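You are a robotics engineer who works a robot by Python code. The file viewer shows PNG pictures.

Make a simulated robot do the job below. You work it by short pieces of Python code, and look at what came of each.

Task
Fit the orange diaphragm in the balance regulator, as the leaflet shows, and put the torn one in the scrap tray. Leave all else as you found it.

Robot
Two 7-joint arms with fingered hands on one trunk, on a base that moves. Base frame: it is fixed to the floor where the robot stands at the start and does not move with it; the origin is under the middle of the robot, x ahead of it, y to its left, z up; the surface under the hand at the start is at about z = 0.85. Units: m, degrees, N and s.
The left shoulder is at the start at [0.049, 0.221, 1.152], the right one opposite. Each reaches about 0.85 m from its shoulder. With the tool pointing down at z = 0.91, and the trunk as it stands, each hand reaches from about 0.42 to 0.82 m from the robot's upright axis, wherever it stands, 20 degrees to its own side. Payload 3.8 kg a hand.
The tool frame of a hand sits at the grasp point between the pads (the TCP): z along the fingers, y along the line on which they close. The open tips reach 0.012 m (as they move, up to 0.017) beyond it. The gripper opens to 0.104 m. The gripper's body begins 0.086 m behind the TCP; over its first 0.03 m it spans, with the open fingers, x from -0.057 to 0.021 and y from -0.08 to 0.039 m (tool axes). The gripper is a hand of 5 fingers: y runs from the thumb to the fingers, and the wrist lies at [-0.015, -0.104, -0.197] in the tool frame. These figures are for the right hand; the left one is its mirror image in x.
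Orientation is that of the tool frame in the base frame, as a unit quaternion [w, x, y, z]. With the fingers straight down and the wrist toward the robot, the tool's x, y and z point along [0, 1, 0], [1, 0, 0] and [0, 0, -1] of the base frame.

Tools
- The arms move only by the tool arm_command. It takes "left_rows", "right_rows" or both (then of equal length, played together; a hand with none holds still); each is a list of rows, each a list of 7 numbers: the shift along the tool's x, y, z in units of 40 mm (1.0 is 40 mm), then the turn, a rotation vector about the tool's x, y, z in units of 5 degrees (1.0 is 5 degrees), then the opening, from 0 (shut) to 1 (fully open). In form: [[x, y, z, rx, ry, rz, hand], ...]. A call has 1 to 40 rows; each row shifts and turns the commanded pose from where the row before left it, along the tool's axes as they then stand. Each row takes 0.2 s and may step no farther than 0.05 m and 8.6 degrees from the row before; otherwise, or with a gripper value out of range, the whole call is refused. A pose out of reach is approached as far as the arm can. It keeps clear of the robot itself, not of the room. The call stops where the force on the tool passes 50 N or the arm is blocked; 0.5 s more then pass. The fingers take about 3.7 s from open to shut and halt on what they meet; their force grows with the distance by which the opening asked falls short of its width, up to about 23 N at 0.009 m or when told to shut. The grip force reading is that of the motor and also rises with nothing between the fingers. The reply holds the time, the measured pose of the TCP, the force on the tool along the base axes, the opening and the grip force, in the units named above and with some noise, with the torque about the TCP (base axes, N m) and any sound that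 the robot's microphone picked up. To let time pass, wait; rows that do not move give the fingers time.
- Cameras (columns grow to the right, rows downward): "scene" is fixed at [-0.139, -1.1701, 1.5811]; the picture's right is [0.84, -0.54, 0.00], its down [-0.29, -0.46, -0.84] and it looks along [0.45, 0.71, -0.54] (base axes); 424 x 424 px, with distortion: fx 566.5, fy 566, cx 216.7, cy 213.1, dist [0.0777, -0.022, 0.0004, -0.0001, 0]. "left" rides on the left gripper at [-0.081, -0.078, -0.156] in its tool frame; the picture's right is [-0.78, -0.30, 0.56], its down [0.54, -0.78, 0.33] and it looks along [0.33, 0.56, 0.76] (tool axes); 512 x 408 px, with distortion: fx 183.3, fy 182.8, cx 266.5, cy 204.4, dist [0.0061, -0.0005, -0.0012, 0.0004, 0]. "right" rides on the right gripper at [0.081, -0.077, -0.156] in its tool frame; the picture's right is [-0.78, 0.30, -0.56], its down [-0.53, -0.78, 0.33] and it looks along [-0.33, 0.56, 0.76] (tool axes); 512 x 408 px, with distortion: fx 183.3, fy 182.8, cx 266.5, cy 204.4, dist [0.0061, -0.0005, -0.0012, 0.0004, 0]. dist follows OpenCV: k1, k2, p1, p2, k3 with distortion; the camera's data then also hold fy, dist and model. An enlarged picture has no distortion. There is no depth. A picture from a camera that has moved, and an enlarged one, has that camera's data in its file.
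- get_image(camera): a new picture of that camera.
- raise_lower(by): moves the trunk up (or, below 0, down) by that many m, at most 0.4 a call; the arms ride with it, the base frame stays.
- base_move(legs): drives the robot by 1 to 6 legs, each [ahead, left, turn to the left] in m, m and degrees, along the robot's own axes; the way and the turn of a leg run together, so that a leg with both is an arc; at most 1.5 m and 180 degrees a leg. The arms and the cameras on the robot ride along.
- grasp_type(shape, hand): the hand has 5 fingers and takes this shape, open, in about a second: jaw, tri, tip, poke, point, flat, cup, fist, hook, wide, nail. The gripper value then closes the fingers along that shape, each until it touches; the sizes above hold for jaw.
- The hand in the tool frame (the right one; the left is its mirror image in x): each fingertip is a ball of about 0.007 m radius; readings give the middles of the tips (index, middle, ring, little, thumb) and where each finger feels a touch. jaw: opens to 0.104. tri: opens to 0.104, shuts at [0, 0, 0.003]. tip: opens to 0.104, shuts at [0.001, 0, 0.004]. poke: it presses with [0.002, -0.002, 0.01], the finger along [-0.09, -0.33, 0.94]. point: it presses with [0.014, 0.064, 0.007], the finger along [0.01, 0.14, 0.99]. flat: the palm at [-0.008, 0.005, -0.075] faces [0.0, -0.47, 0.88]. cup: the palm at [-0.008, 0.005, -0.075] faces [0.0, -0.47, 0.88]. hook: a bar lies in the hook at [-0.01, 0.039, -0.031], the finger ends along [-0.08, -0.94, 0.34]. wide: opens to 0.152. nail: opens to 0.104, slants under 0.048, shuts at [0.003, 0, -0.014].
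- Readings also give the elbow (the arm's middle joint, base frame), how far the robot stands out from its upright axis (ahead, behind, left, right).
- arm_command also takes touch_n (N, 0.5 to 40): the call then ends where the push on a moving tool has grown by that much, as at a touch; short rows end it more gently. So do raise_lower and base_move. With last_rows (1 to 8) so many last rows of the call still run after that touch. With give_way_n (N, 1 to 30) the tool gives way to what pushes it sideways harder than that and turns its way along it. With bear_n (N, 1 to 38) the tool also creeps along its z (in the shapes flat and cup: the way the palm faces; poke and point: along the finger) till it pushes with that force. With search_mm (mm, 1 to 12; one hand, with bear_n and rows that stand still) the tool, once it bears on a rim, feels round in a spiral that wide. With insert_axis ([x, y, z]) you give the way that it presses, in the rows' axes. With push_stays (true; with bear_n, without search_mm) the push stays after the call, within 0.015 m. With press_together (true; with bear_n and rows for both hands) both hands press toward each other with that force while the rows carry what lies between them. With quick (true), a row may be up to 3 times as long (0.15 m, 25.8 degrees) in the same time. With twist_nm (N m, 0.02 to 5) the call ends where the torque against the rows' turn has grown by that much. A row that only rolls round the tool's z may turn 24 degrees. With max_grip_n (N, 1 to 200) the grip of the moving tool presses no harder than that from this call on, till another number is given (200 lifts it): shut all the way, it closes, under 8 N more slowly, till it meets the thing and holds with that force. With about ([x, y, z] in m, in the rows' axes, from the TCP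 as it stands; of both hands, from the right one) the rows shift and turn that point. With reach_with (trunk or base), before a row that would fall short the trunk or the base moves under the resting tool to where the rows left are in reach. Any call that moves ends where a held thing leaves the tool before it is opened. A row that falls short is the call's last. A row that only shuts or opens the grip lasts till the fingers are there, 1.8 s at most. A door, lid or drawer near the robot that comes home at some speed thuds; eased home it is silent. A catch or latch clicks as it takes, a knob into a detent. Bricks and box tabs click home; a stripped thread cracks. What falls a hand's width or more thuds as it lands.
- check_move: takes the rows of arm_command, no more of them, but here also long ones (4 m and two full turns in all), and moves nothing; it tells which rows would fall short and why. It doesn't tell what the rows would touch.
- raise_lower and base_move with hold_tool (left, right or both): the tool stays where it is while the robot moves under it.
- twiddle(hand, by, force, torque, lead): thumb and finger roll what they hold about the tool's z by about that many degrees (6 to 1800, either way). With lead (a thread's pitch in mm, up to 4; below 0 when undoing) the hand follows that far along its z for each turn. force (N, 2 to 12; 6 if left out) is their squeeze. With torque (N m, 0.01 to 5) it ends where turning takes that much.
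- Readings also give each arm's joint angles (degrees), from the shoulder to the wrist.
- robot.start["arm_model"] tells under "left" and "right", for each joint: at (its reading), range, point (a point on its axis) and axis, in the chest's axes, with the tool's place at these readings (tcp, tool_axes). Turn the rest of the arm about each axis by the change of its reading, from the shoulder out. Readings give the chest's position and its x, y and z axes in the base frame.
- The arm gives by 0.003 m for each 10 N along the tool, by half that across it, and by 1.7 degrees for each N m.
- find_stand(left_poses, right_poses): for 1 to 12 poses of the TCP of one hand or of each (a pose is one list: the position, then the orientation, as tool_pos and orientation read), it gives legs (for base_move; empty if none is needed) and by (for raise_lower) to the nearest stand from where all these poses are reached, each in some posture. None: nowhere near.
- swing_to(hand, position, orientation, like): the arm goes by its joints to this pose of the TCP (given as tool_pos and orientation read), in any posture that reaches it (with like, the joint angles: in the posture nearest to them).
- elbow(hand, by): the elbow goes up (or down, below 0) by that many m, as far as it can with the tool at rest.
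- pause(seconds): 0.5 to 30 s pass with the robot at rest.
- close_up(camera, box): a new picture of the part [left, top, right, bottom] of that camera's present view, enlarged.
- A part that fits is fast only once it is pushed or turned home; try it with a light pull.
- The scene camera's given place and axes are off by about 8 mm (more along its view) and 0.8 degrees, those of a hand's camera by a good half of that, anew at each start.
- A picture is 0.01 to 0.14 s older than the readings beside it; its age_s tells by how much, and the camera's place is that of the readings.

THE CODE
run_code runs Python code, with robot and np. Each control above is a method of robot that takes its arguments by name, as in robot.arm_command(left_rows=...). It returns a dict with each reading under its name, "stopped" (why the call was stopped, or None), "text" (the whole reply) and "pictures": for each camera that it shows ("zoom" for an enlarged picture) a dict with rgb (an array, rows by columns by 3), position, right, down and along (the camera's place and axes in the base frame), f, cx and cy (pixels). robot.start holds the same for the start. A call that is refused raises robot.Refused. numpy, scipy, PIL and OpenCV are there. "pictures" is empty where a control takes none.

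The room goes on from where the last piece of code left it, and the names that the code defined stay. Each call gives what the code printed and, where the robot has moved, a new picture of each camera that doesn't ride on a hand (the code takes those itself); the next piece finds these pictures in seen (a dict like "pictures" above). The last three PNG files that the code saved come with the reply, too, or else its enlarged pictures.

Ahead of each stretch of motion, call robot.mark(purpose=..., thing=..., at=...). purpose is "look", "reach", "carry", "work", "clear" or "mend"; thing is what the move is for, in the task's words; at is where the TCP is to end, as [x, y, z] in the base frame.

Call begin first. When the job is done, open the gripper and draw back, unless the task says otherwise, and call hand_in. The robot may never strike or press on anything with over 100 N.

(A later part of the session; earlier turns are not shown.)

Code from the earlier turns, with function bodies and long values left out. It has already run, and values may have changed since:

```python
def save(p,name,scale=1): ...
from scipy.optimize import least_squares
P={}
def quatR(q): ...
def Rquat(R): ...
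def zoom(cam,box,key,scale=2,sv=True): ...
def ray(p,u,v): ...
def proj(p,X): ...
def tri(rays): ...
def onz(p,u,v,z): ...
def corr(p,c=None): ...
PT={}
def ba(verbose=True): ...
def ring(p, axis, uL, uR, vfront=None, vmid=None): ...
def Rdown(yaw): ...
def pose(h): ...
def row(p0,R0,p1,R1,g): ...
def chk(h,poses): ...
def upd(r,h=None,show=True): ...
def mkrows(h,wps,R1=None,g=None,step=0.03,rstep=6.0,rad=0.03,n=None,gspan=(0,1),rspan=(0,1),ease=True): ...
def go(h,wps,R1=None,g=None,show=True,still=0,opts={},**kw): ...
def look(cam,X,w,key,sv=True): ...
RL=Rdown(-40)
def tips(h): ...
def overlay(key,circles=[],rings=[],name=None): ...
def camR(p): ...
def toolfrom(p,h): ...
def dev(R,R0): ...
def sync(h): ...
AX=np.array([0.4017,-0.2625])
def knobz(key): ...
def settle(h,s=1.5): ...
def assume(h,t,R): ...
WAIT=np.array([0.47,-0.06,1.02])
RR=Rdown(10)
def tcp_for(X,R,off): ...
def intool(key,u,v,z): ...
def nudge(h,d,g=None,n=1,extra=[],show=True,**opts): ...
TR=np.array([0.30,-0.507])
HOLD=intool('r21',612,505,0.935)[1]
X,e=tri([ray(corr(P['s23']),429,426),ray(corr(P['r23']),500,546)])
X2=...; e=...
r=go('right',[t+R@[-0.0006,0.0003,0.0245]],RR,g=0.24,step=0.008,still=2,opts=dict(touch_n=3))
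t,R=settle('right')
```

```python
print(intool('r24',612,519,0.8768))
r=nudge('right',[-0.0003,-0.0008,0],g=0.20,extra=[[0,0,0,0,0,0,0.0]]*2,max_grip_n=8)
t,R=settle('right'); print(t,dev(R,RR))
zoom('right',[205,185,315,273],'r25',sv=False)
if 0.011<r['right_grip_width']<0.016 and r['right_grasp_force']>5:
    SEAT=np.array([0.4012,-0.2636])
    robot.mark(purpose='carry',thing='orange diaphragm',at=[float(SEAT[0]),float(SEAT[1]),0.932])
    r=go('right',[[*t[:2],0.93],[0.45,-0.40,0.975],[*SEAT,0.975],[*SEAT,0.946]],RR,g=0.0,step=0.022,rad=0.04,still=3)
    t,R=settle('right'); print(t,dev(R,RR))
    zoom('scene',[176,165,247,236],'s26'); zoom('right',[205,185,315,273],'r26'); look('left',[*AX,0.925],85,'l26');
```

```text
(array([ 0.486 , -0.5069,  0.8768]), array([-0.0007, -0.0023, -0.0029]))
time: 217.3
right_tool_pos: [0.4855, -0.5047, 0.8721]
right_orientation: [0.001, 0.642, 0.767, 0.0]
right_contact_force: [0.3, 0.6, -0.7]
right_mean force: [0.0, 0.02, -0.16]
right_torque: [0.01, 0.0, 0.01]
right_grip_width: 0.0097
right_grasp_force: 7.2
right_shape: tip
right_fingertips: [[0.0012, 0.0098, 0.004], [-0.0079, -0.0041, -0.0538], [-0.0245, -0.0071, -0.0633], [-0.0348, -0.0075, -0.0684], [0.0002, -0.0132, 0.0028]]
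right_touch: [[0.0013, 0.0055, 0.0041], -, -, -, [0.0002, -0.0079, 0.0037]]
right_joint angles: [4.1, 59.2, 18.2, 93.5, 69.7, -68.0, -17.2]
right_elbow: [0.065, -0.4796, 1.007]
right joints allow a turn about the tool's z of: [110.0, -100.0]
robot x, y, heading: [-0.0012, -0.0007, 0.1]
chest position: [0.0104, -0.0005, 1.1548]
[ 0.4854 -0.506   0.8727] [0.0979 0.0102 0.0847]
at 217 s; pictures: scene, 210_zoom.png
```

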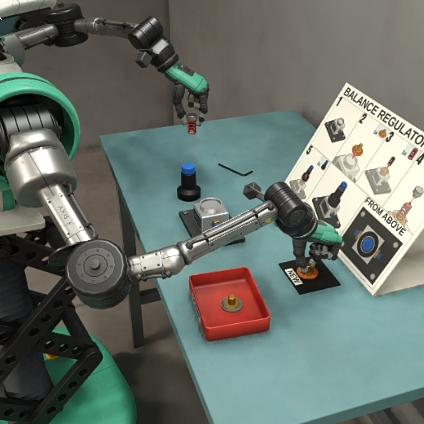

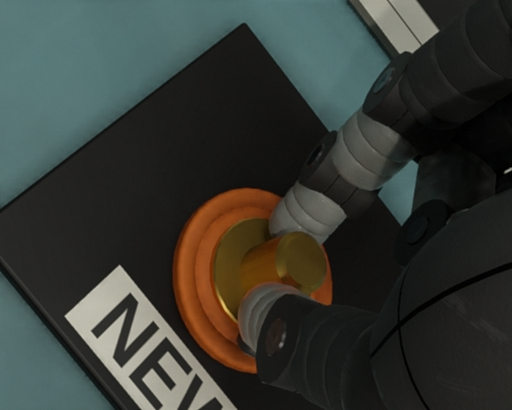

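```python
SEAT=np.array([0.4026,-0.2634])
robot.mark(purpose='carry',thing='orange diaphragm',at=[float(SEAT[0]),float(SEAT[1]),0.931])
r=go('right',[[*t[:2],0.93],[0.45,-0.40,0.975],[*SEAT,0.975],[*SEAT,0.944]],RR,g=0.0,step=0.022,rad=0.04,still=3)
t,R=settle('right'); print(t,dev(R,RR))
zoom('scene',[176,165,247,236],'s26'); zoom('right',[205,185,315,273],'r26'); look('left',[*AX,0.925],85,'l26');
```

```text
time: 221.7
right_tool_pos: [0.4039, -0.2607, 0.9424]
right_orientation: [0.003, 0.643, 0.766, 0.0]
right_contact_force: [-0.1, 1.1, -0.1]
right_mean force: [0.31, -0.37, -0.24]
right_torque: [0.02, 0.01, 0.0]
right_grip_width: 0.009
right_grasp_force: 7.5
right_shape: tip
right_fingertips: [[0.0008, 0.0108, 0.0043], [-0.0078, -0.0038, -0.0583], [-0.0245, -0.005, -0.066], [-0.0371, -0.0053, -0.0712], [0.0005, -0.013, 0.0018]]
right_touch: [[0.0005, 0.0068, 0.0038], -, -, -, [0.0012, -0.0073, 0.0031]]
right_joint angles: [0.4, 63.3, 11.5, 141.3, 54.8, -80.7, 31.3]
right_elbow: [0.061, -0.4836, 1.0217]
right joints allow a turn about the tool's z of: [50.0, -220.0]
robot x, y, heading: [-0.0012, -0.0007, 0.1]
chest position: [0.0103, -0.0005, 1.1549]
[ 0.4044 -0.262   0.9407] [-0.1612 -0.1291 -0.055 ]
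at 222 s; pictures: scene, s26.png, r26.png, l26.png
```

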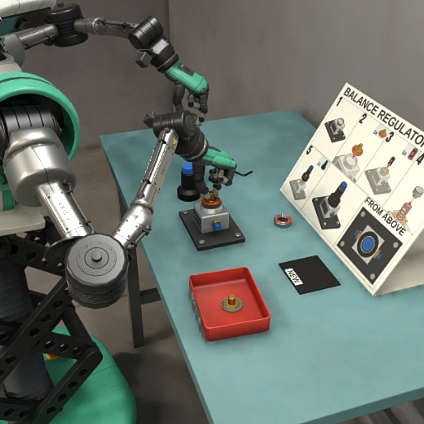

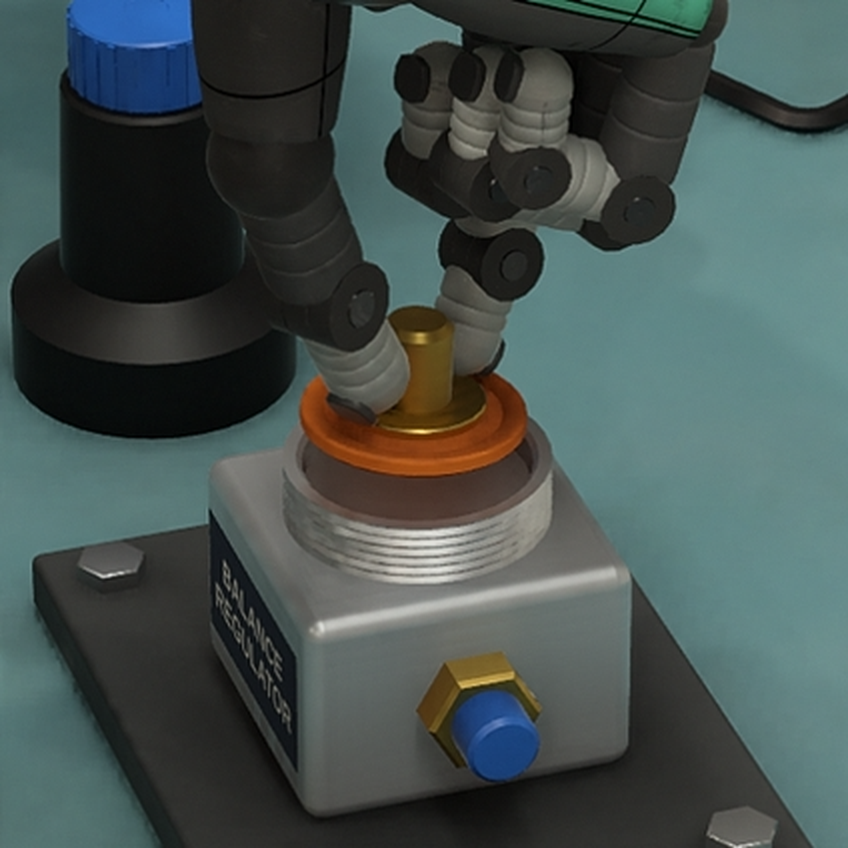

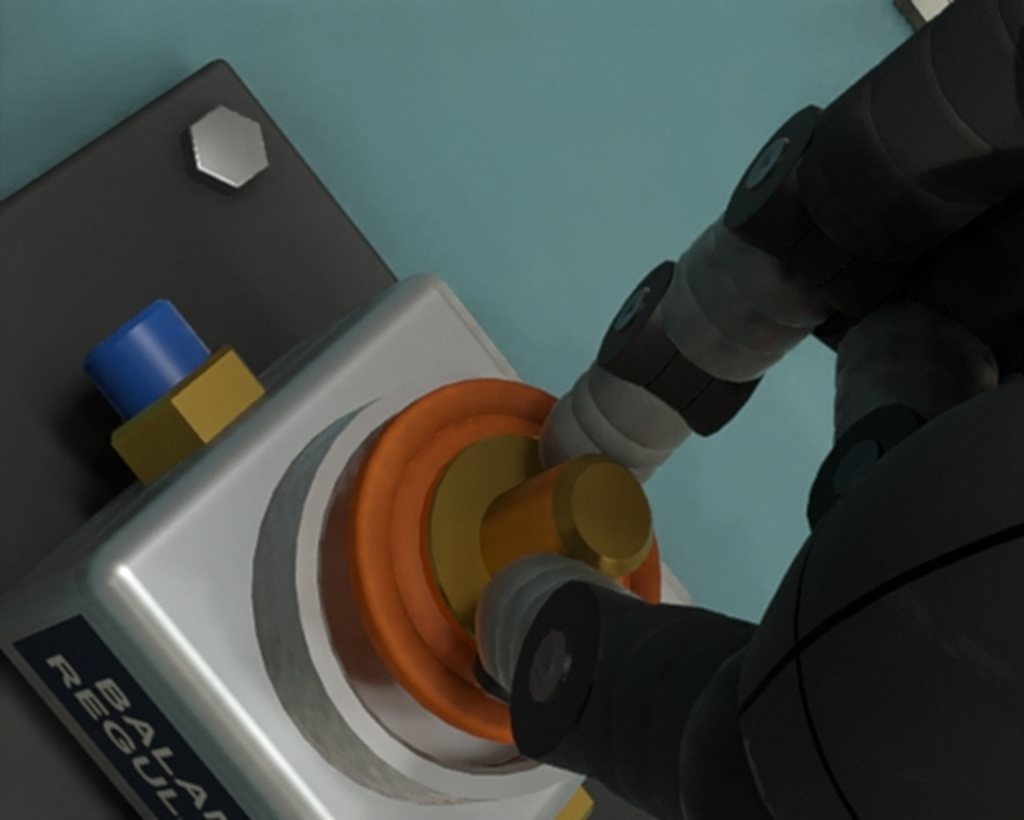

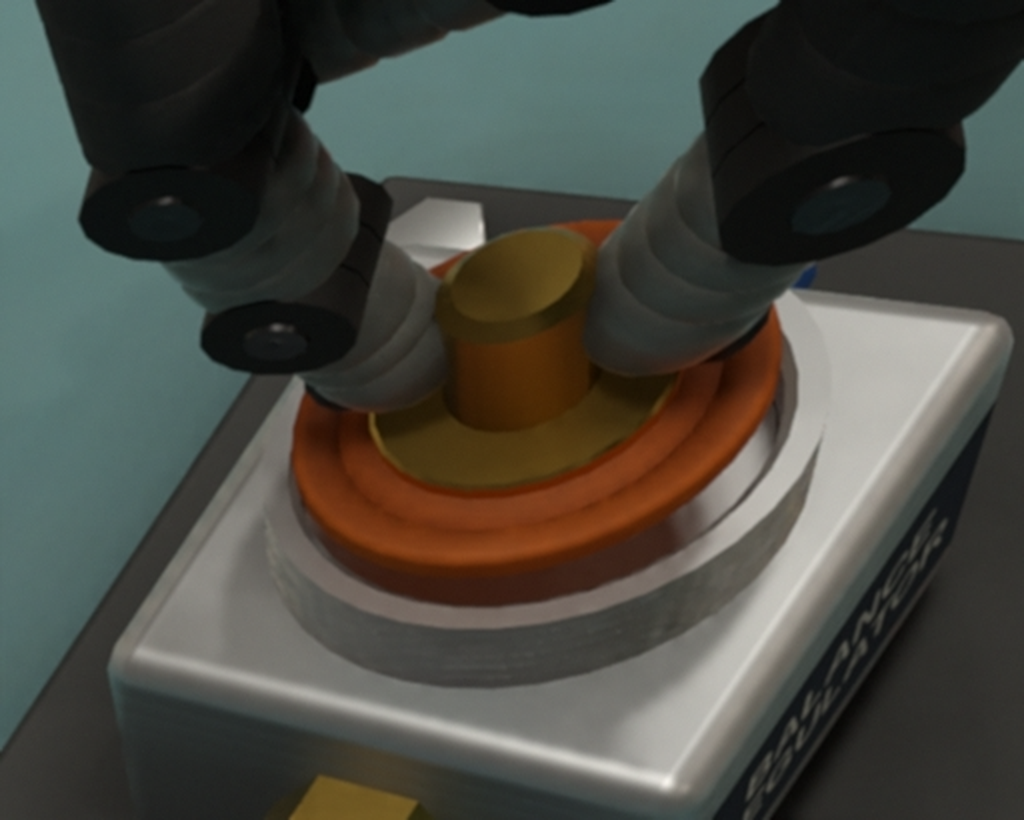

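```python
def reg(key,X,u,v):
    q=corr(P[key]); o,d=ray(q,u,v); e=(X-o)-d*((X-o)@d); q['position']=o+e; return q
BC=onz(corr(P['l18']),475,270,PT['FR'][2]); FLr=onz(corr(P['r18']),285,89,PT['FL'][2])
ql=reg('l26',BC,482,203); qr=reg('r26',FLr,228,146); qs=corr(P['s26'])
X,e=tri([ray(qs,419,321),ray(ql,516,273),ray(qr,610,513)]); print('post top',X,e,X-PT['PO'])
def fitcircle(views,r,x0,tilt=False):
    def f(x):
        n=np.array([x[3],x[4],1.]) if tilt else np.array([0,0,1.]); n/=np.linalg.norm(n); res=[]
        for q,pts in views:
            for u,v in pts:
                o,d=ray(q,u,v); Y=o+d*((x[:3]-o)@n)/(d@n); res.append(np.linalg.norm(Y-x[:3])-r)
        return np.array(res)*1000
    s=least_squares(f,np.r_[x0,0,0] if tilt else x0,x_scale=0.01); return s.x,np.abs(s.fun).max()
print('washer',fitcircle([(qs,[(487,402),(415,434),(460,424)]),(ql,[(369,420),(400,470),(480,492),(580,468),(660,408)]),(qr,[(426,540),(445,470),(510,433),(445,605)])],0.0133,X-[0,0,0.017]))
print('disc',fitcircle([(qs,[(300,411),(528,411)]),(ql,[(292,460),(781,350),(610,220)]),(qr,[(351,540),(490,379),(400,680),(385,430),(500,741)])],0.0213,X-[0,0,0.02]))
print('rim',fitcircle([(qs,[(282,456),(552,456),(417,530)]),(ql,[(264,480),(300,572),(480,628),(680,575),(800,470)]),(qr,[(296,580),(330,470),(340,710),(470,797)])],0.025,X-[0,0,0.03]))
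```

```text
post top [ 0.4026 -0.2612  0.9462] [0.0001, 0.0006, 0.0007] [0.0016 0.0023 0.0113]
washer (array([ 0.4017, -0.2609,  0.9302]), np.float64(0.4159551820827855))
disc (array([ 0.4013, -0.2614,  0.9279]), np.float64(0.6759164714666838))
rim (array([ 0.4011, -0.2636,  0.9185]), np.float64(0.669338866573159))
at 222 s; pictures: none, as the robot has not moved
```

```python
def wn(h,dw,**kw):
    t,R=pose(h); return nudge(h,R.T@np.array(dw),**kw)
r=wn('right',[-0.0005,-0.002,-0.003],n=2,extra=[[0,0,0,0,0,0,0.0]]*2,show=False); print(r['right_tool_pos'],r['right_mean force'])
t,R=settle('right'); print(t,dev(R,RR))
zoom('scene',[176,165,247,236],'s27'); zoom('right',[205,185,315,273],'r27'); look('left',[*AX,0.925],85,'l27');
```

```text
[0.4038, -0.262, 0.9386] [0.11, 0.07, -0.61]
[ 0.4028 -0.2644  0.9405] [-0.162   0.0138 -0.0564]
at 223 s; pictures: scene, s27.png, r27.png, l27.png
```

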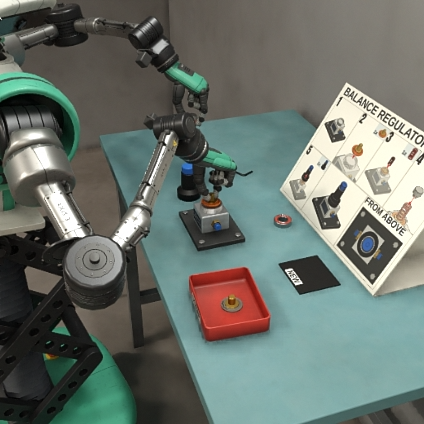

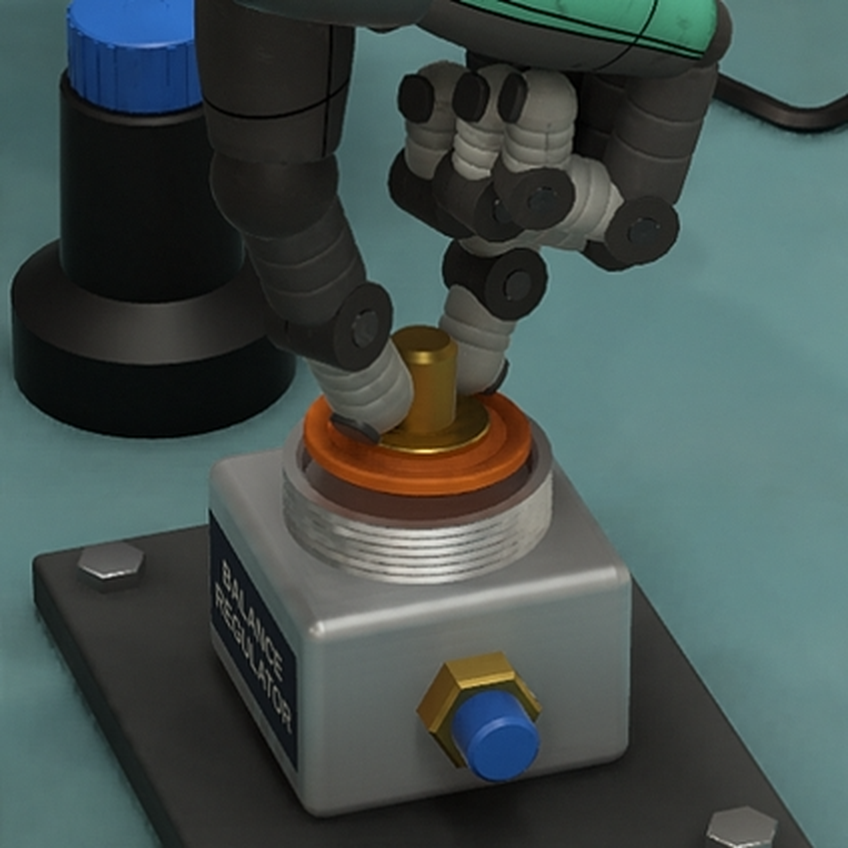

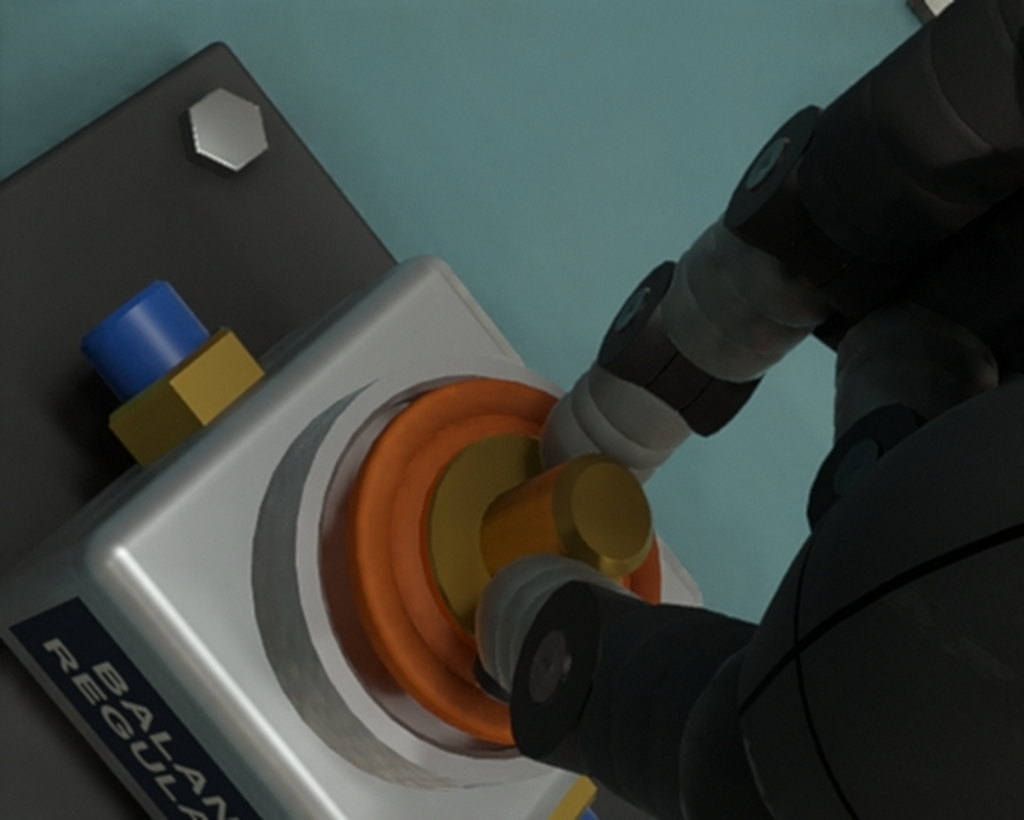

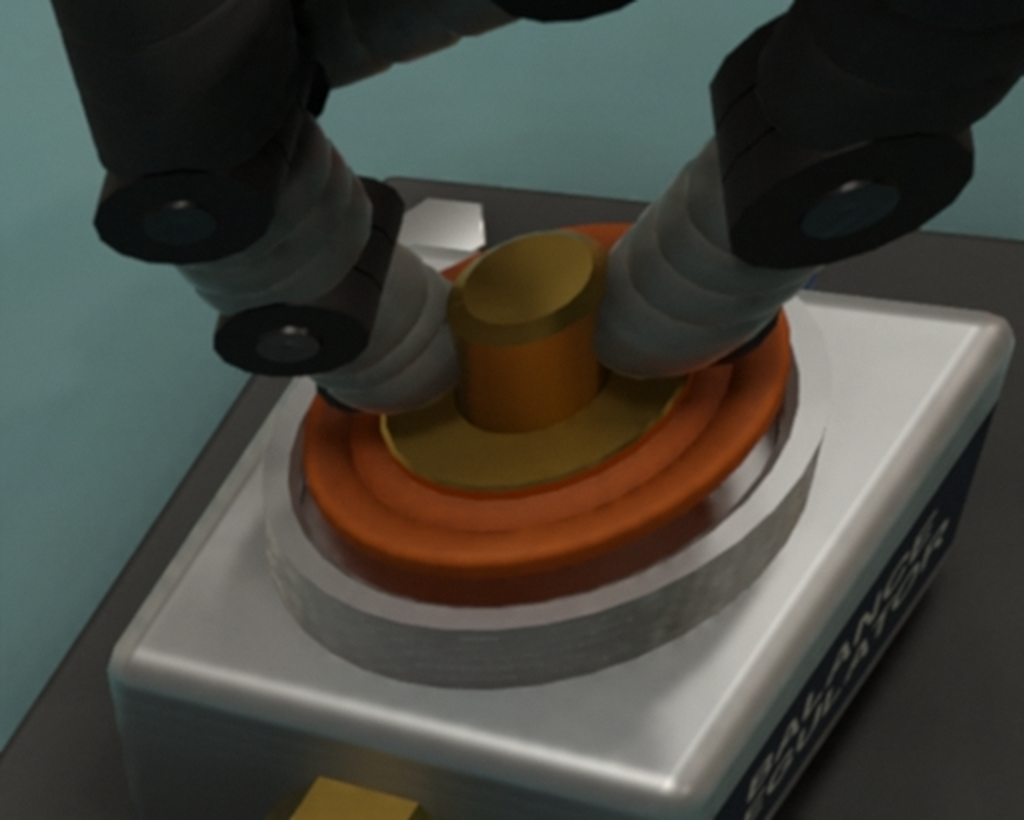

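```python
ql=reg('l27',BC,482,203); qr=reg('r27',FLr,228,129); qs=corr(P['s27'])
X2,e=tri([ray(qs,422.5,340),ray(ql,527,277),ray(qr,610,513)]); print('post top',X2,e,X2-X)
off=np.array([0.0006,0.0024])+(X2-X)[:2]; print('disc off',off)
if np.linalg.norm(off)<0.0009:
    r=wn('right',[0,0,-0.012],n=10,touch_n=2.5)
    t,R=settle('right'); print(t,dev(R,RR))
    zoom('scene',[176,165,247,236],'s28'); zoom('right',[205,185,315,273],'r28'); look('left',[*AX,0.925],85,'l28');
```

```text
post top [ 0.402  -0.2635  0.9434] [0.0, 0.0002, 0.0003] [-0.0005 -0.0023 -0.0028]
disc off [0.0001 0.0001]
time: 225.4
right_tool_pos: [0.4029, -0.263, 0.9307]
right_orientation: [0.003, 0.643, 0.766, 0.0]
right_contact_force: [-0.5, 0.8, 1.5]
right_torque: [-0.02, -0.02, 0.03]
right_grip_width: 0.0088
right_grasp_force: 8.2
right_shape: tip
right_fingertips: [[0.0008, 0.01, 0.004], [-0.0078, -0.0038, -0.0583], [-0.0245, -0.005, -0.066], [-0.0371, -0.0053, -0.0712], [0.0005, -0.0136, 0.0031]]
right_touch: [[0.0006, 0.0058, 0.0046], -, -, -, [0.0022, -0.0081, 0.0027]]
right_joint angles: [-2.5, 62.0, 12.2, 141.1, 52.9, -79.3, 30.2]
right_elbow: [0.056, -0.4837, 1.0159]
right joints allow a turn about the tool's z of: [50.0, -220.0]
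robot x, y, heading: [-0.0012, -0.0007, 0.1]
chest position: [0.0102, -0.0003, 1.1549]
stopped in row 10 (right hand): the force on the tool changed by as much as was asked; the commanded pose now lies on the row's line, as far along as the tool got
[ 0.4031 -0.2646  0.9304] [-0.1642 -0.179  -0.1543]
at 225 s; pictures: scene, s28.png, r28.png, l28.png
```

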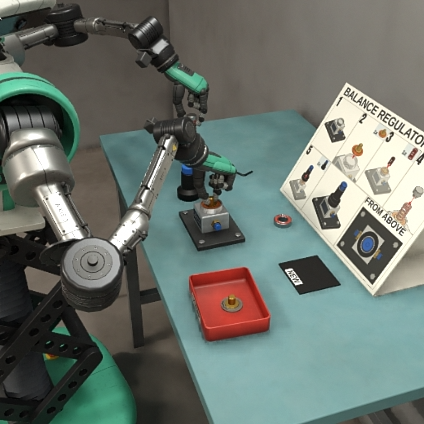

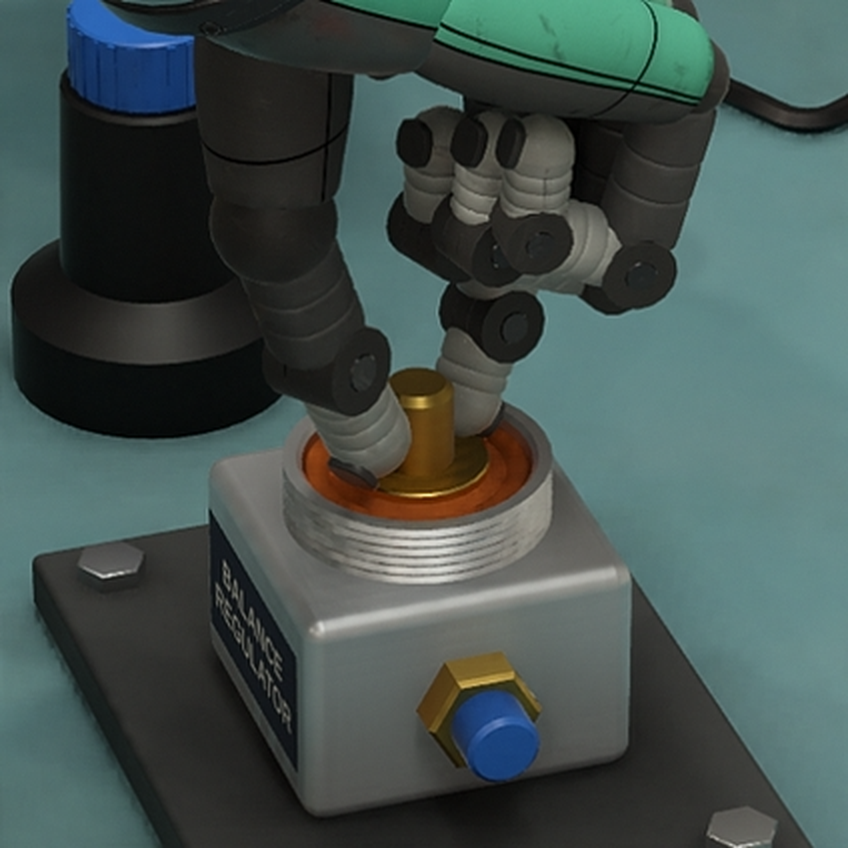

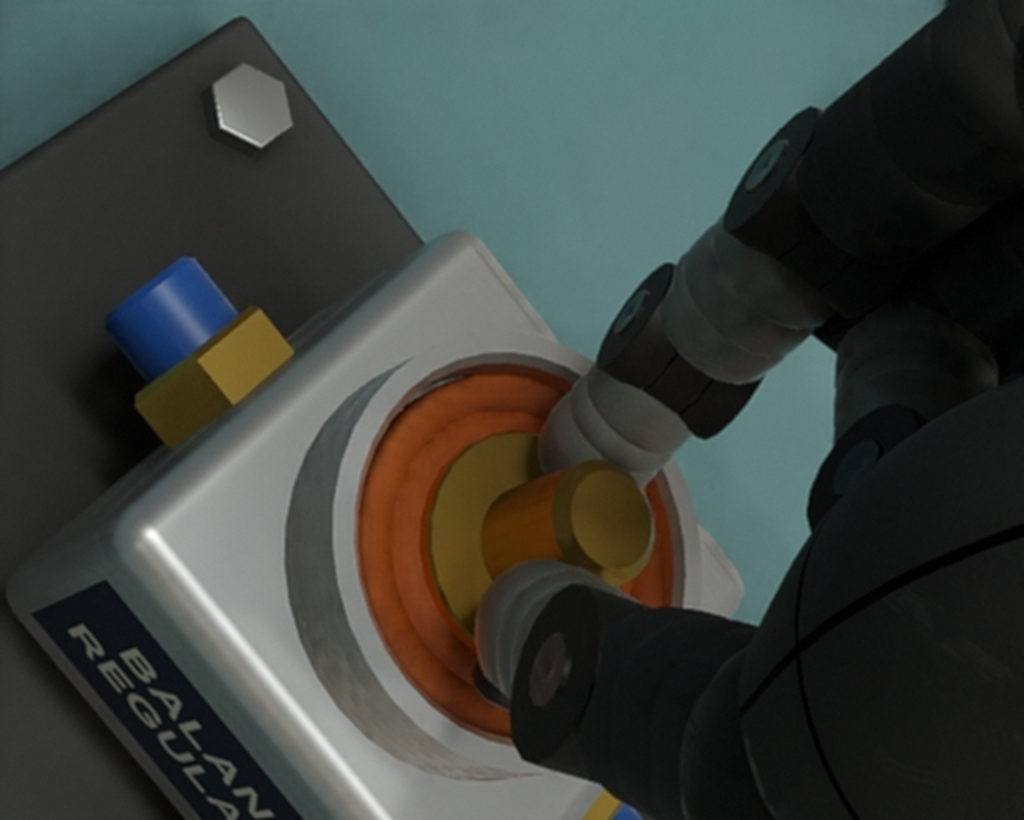

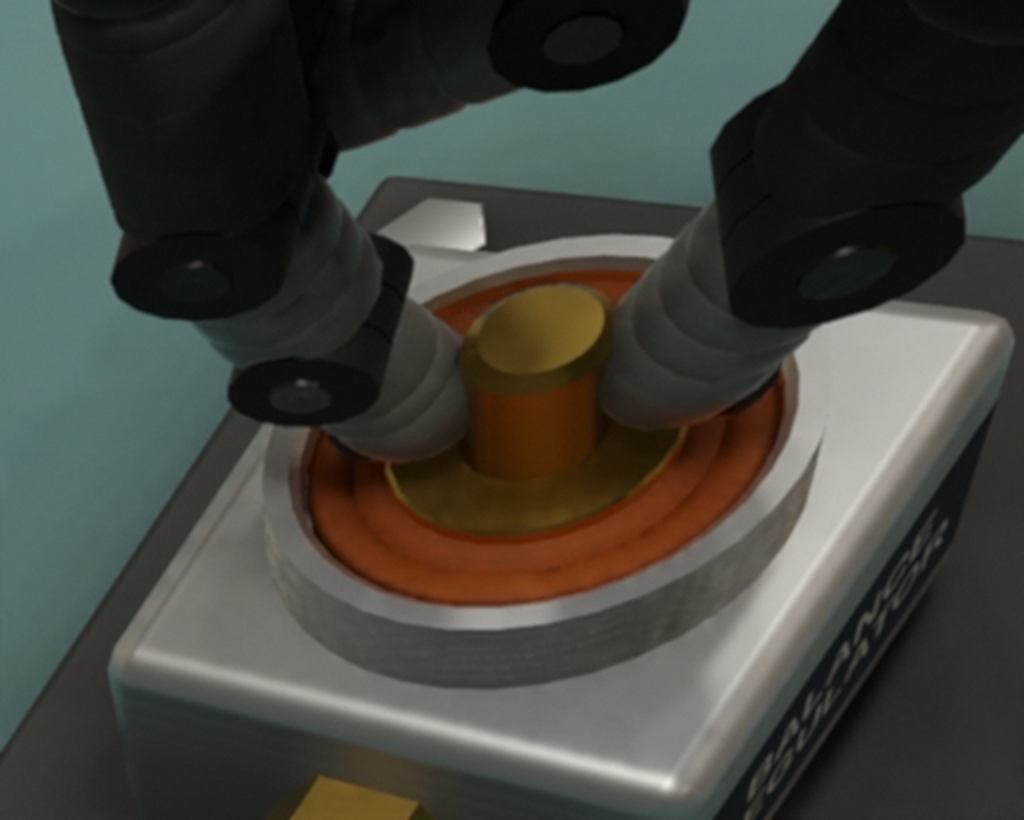

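```python
REST=[0.40,-0.48,1.16]
robot.mark(purpose='clear',thing='orange diaphragm',at=REST)
r=nudge('right',[0,0,0],g=0.20,show=False); print(r['right_grip_width'],r['right_fingertips'],r.get('right_touch'))
if r['right_grasp_force']<1.5:
    assume('right',[0.4028,-0.2636,0.9306],RR)
    r=go('right',[[0.4028,-0.2636,1.02],REST],Rdown(5),g=0.3,step=0.03,rad=0.05,gspan=(0.15,0.6),show=False); print(r['stopped'],r['right_tool_pos'])
    zoom('scene',[176,170,247,241],'s29'); look('right',[*AX,0.93],85,'r29'); t,R=sync('left'); look('left',t,110,'l29')
```

```text
0.0207 [[-0.0001, 0.0181, 0.0041], [-0.0083, -0.0056, -0.0504], [-0.0243, -0.0066, -0.0595], [-0.0373, -0.0084, -0.0639], [-0.0001, -0.0186, 0.0032]] None
None [0.3982, -0.4784, 1.1599]
at 230 s; pictures: scene, s29.png, r29.png, l29.png
```

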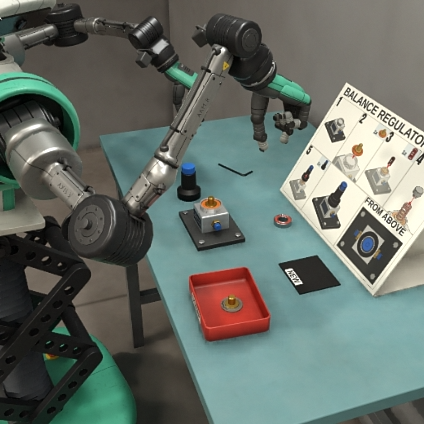

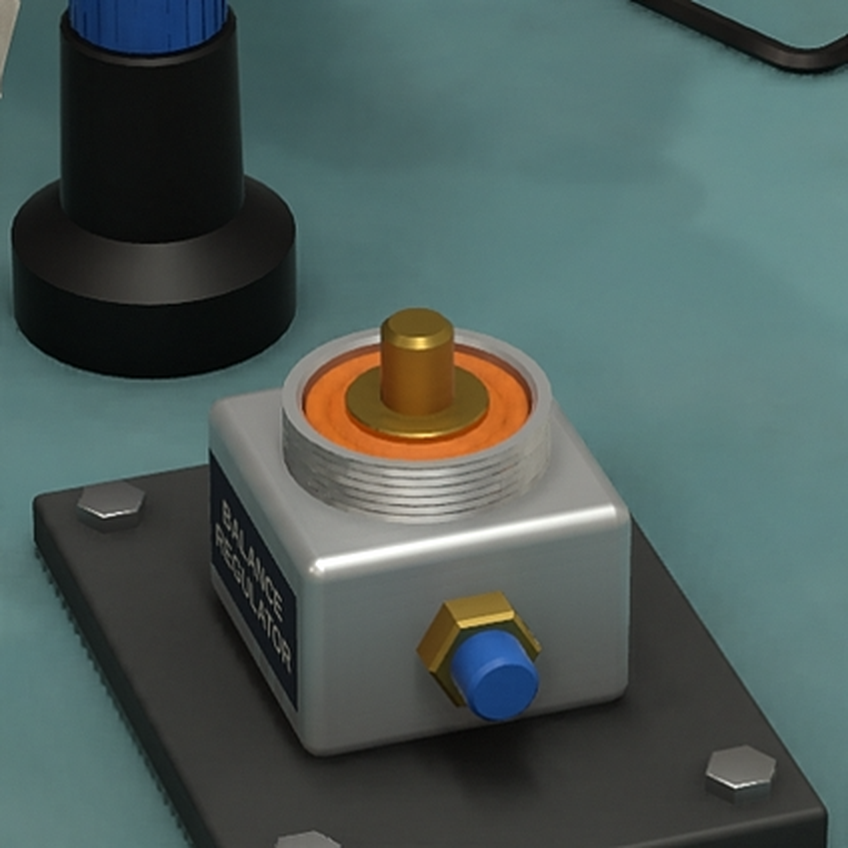

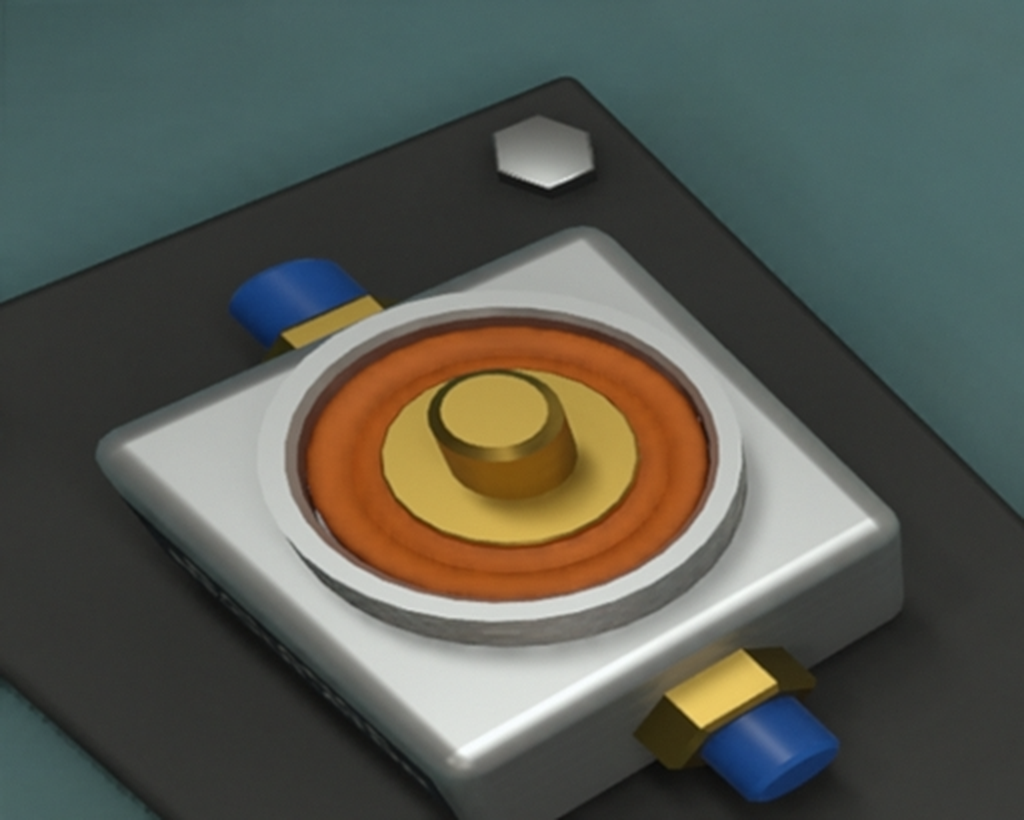

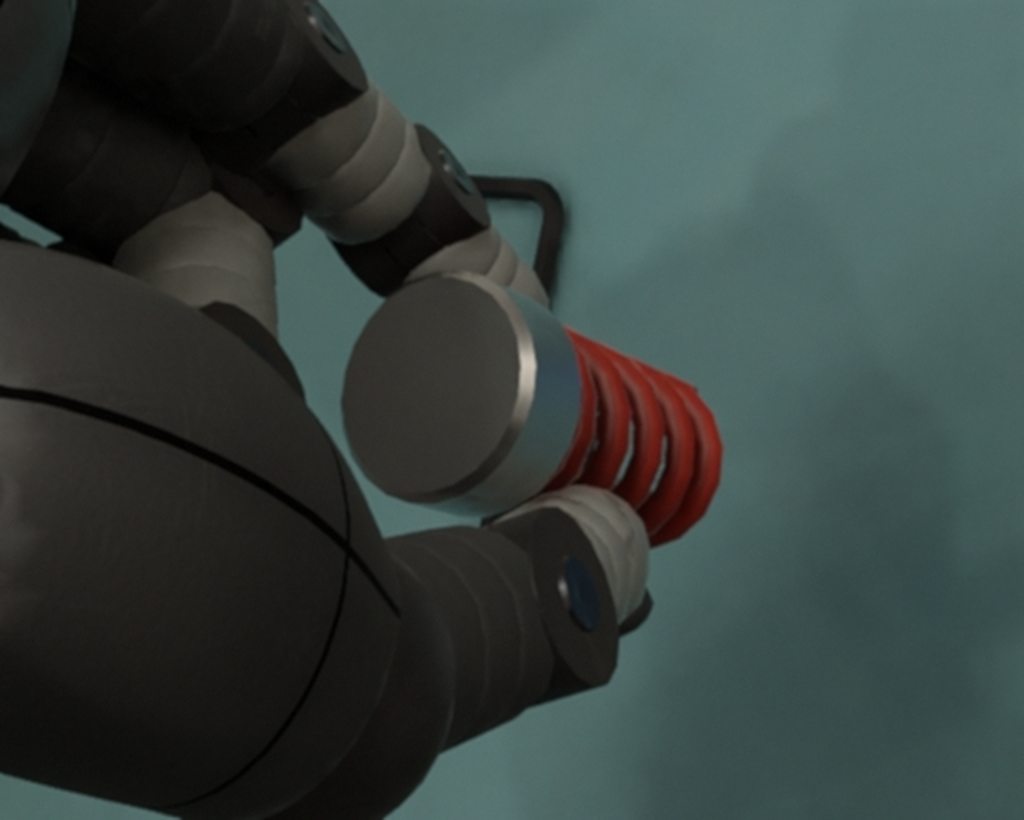

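```python
print(t,dev(R,RL))
robot.mark(purpose='carry',thing='spring with its button',at=[0.4028,-0.2626,0.949])
assume('left',WAIT,R)
r=go('left',[[0.403,-0.2626,1.015],[0.403,-0.2626,0.971]],RL,g=0.0,step=0.022,rad=0.03,still=3)
t,R=settle('left'); print(t,dev(R,RL))
zoom('scene',[176,165,247,236],'s30'); look('left',t,110,'l30'); look('right',[*AX,0.95],85,'r30');
```

```text
[ 0.4696 -0.0611  1.021 ] [-0.1809  0.0373 -0.0621]
time: 233.8
left_tool_pos: [0.4015, -0.2647, 0.9707]
left_orientation: [-0.002, 0.906, 0.422, -0.001]
left_contact_force: [-0.1, -0.2, -0.9]
left_mean force: [-0.11, -0.05, -0.73]
left_torque: [0.01, 0.07, 0.02]
left_grip_width: 0.0153
left_grasp_force: 7.2
left_shape: tip
left_fingertips: [[-0.0001, 0.0152, 0.0043], [0.0091, -0.002, -0.0588], [0.0249, -0.0051, -0.0656], [0.0366, -0.005, -0.0696], [0.0011, -0.0155, 0.0027]]
left_touch: [[-0.0011, 0.0109, 0.0039], -, -, -, [0.0009, -0.0116, 0.0037]]
left_joint angles: [102.8, -9.4, -91.2, 85.8, 63.1, -68.4, 61.7]
left_elbow: [0.3346, 0.143, 1.1744]
left joints allow a turn about the tool's z of: [90.0, -40.0]
robot x, y, heading: [-0.0012, -0.0007, 0.1]
chest position: [0.0096, -0.0004, 1.1557]
[ 0.4022 -0.2645  0.9705] [-0.1661 -0.0053 -0.1753]
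at 234 s; pictures: scene, s30.png, l30.png, r30.png
```

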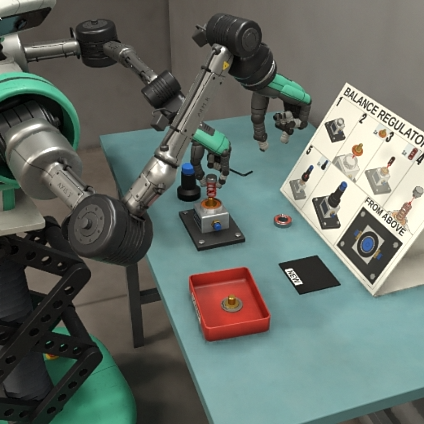

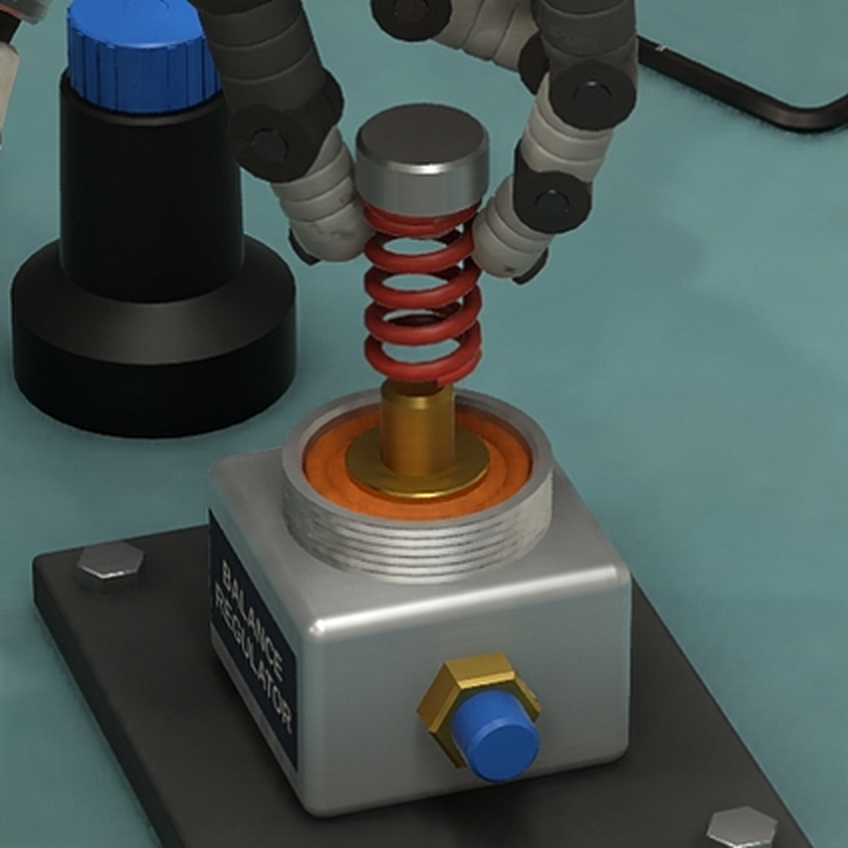

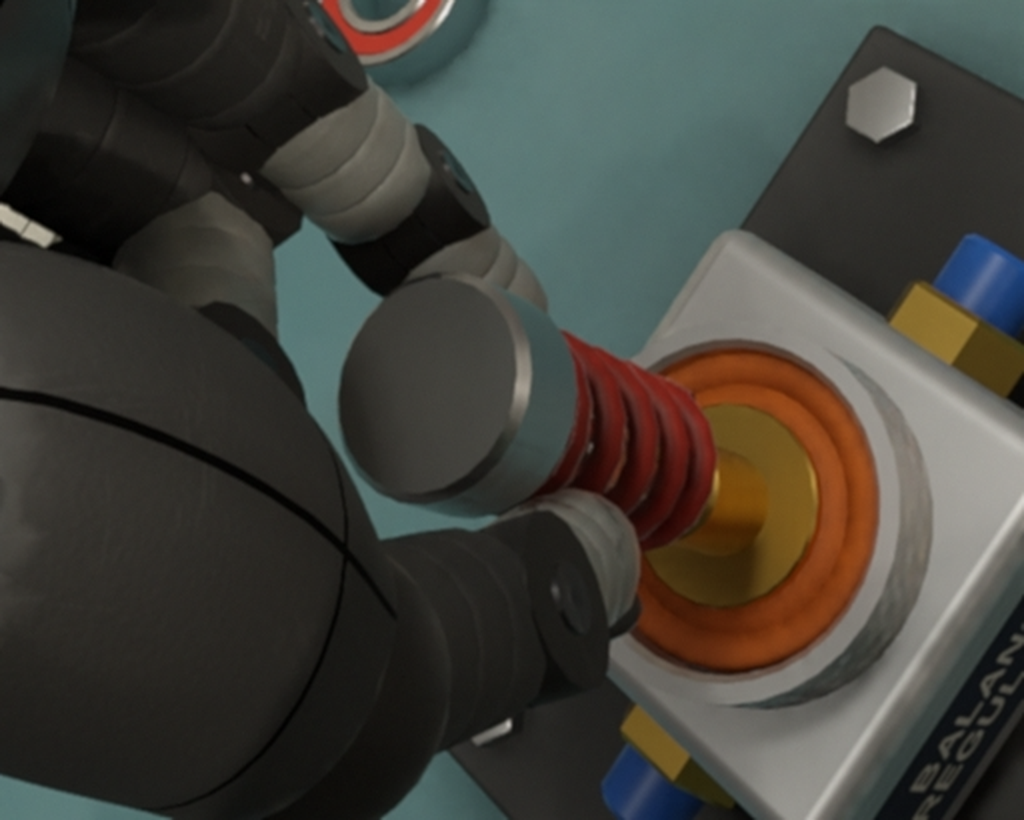

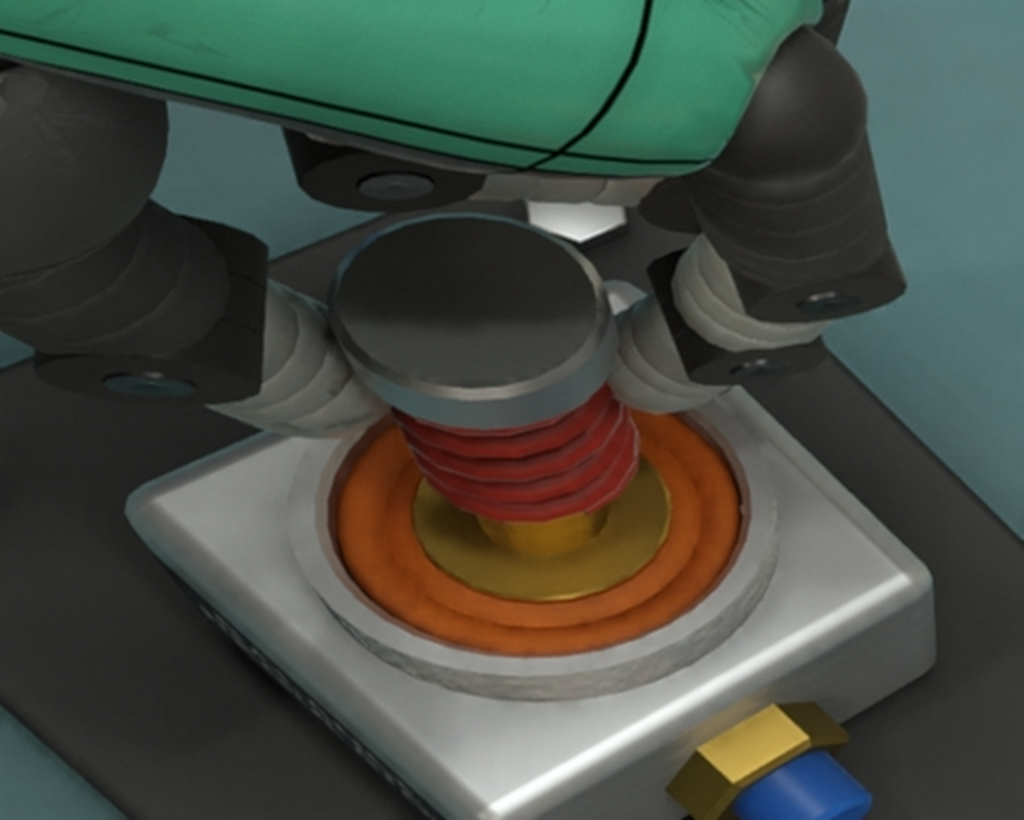

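```python
FRl=onz(corr(P['l15']),841,52,PT['FR'][2])
Xa,e=tri([ray(corr(P['s15']),418.5,231),ray(reg('l15',PT['FR'],841,52),428,385)]); print(Xa,e)
Xb,e=tri([ray(corr(P['s30']),423,134),ray(reg('l30',PT['FR'],882,104),428,385)]); print(Xb,e,Xb-Xa)
W=np.array([*PT['PO'][:2],0.9185])
qr=reg('r30',W,541,512); Xc,e=tri([ray(corr(P['s30']),423,134),ray(qr,470,301)]); print(Xc,e,Xc-W)
ql=reg('l30',PT['FR'],882,104); qa=reg('l15',PT['FR'],841,52)
print(fitcircle([(ql,[(735,405),(790,432),(815,495),(785,575),(725,605),(670,590)])],0.0133,W))
def circ_z(q,pts,r,z,x0):
    Y=np.array([onz(q,u,v,z)[:2] for u,v in pts]); s=least_squares(lambda c:(np.linalg.norm(Y-c,axis=1)-r)*1000,x0[:2]); return s.x,np.abs(s.fun).max()
print('washer now',circ_z(ql,[(735,405),(790,432),(815,495),(785,575),(725,605),(670,590)],0.0133,0.9185,W))
print('washer then',circ_z(qa,[(670,361),(725,388),(753,457),(725,540),(660,578)],0.0133,0.9185,W))
print('spring end now',onz(ql,717,465,0.921+Xb[2]-Xa[2]),'then',onz(qa,722,460,0.921))
```

```text
[ 0.4019 -0.2622  0.9658] [0.0002, 0.0002]
[ 0.4016 -0.2642  0.9871] [0.0002, 0.0002] [-0.0003 -0.002   0.0212]
[ 0.4012 -0.2653  0.9879] [0.0001, 0.0001] [ 0.0003 -0.0019  0.0694]
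(array([ 0.4005, -0.2624,  0.9198]), np.float64(0.17113156778998315))
washer now (array([ 0.4011, -0.2623]), np.float64(0.27594183693100716))
washer then (array([ 0.4007, -0.2621]), np.float64(0.12078494001420935))
spring end now [ 0.3911 -0.2676  0.9422] then [ 0.3912 -0.2664  0.921 ]
at 234 s; pictures: none, as the robot has not moved
```

```python
def wrow(h,dw,g):
    t,R=pose(h); d=R.T@np.array(dw)/0.04; return [float(d[0]),float(d[1]),float(d[2]),0,0,0,g]
rows=[wrow('left',[0,0.0015,-0.001],0.0)]+[wrow('left',[0,0,-0.001],0.0)]*4+[wrow('left',[0,0,-0.002],0.0)]*7+[wrow('left',[0,0,-0.001],0.0)]*6
r=upd(robot.arm_command(left_rows=rows,touch_n=2.0),'left')
t,R=settle('left'); print(t,dev(R,RL))
zoom('scene',[176,165,247,236],'s31'); look('left',t,110,'l31'); look('right',[*AX,0.95],85,'r31');
```

```text
time: 235.9
left_tool_pos: [0.4022, -0.2644, 0.9649]
left_orientation: [-0.002, 0.906, 0.422, -0.001]
left_contact_force: [0.4, -0.6, -1.0]
left_torque: [0.02, 0.01, -0.04]
left_grip_width: 0.0159
left_grasp_force: 7.5
left_shape: tip
left_fingertips: [[-0.0012, 0.0163, 0.0038], [0.0091, -0.002, -0.0588], [0.0249, -0.0051, -0.0656], [0.0366, -0.005, -0.0696], [-0.0017, -0.0154, 0.003]]
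left_touch: [[-0.0023, 0.0109, 0.0041], -, -, -, [0.0001, -0.0108, 0.0036]]
left_joint angles: [102.1, -9.3, -91.6, 86.0, 62.4, -68.1, 62.0]
left_elbow: [0.3325, 0.1453, 1.1688]
left joints allow a turn about the tool's z of: [90.0, -40.0]
robot x, y, heading: [-0.0012, -0.0007, 0.1]
chest position: [0.0094, -0.0004, 1.1557]
stopped in row 8 (left hand): the force on the tool changed by as much as was asked; the commanded pose now lies on the row's line, as far along as the tool got
[ 0.402  -0.2641  0.9647] [-0.1545  0.0514 -0.0588]
at 236 s; pictures: scene, s31.png, l31.png, r31.png
```

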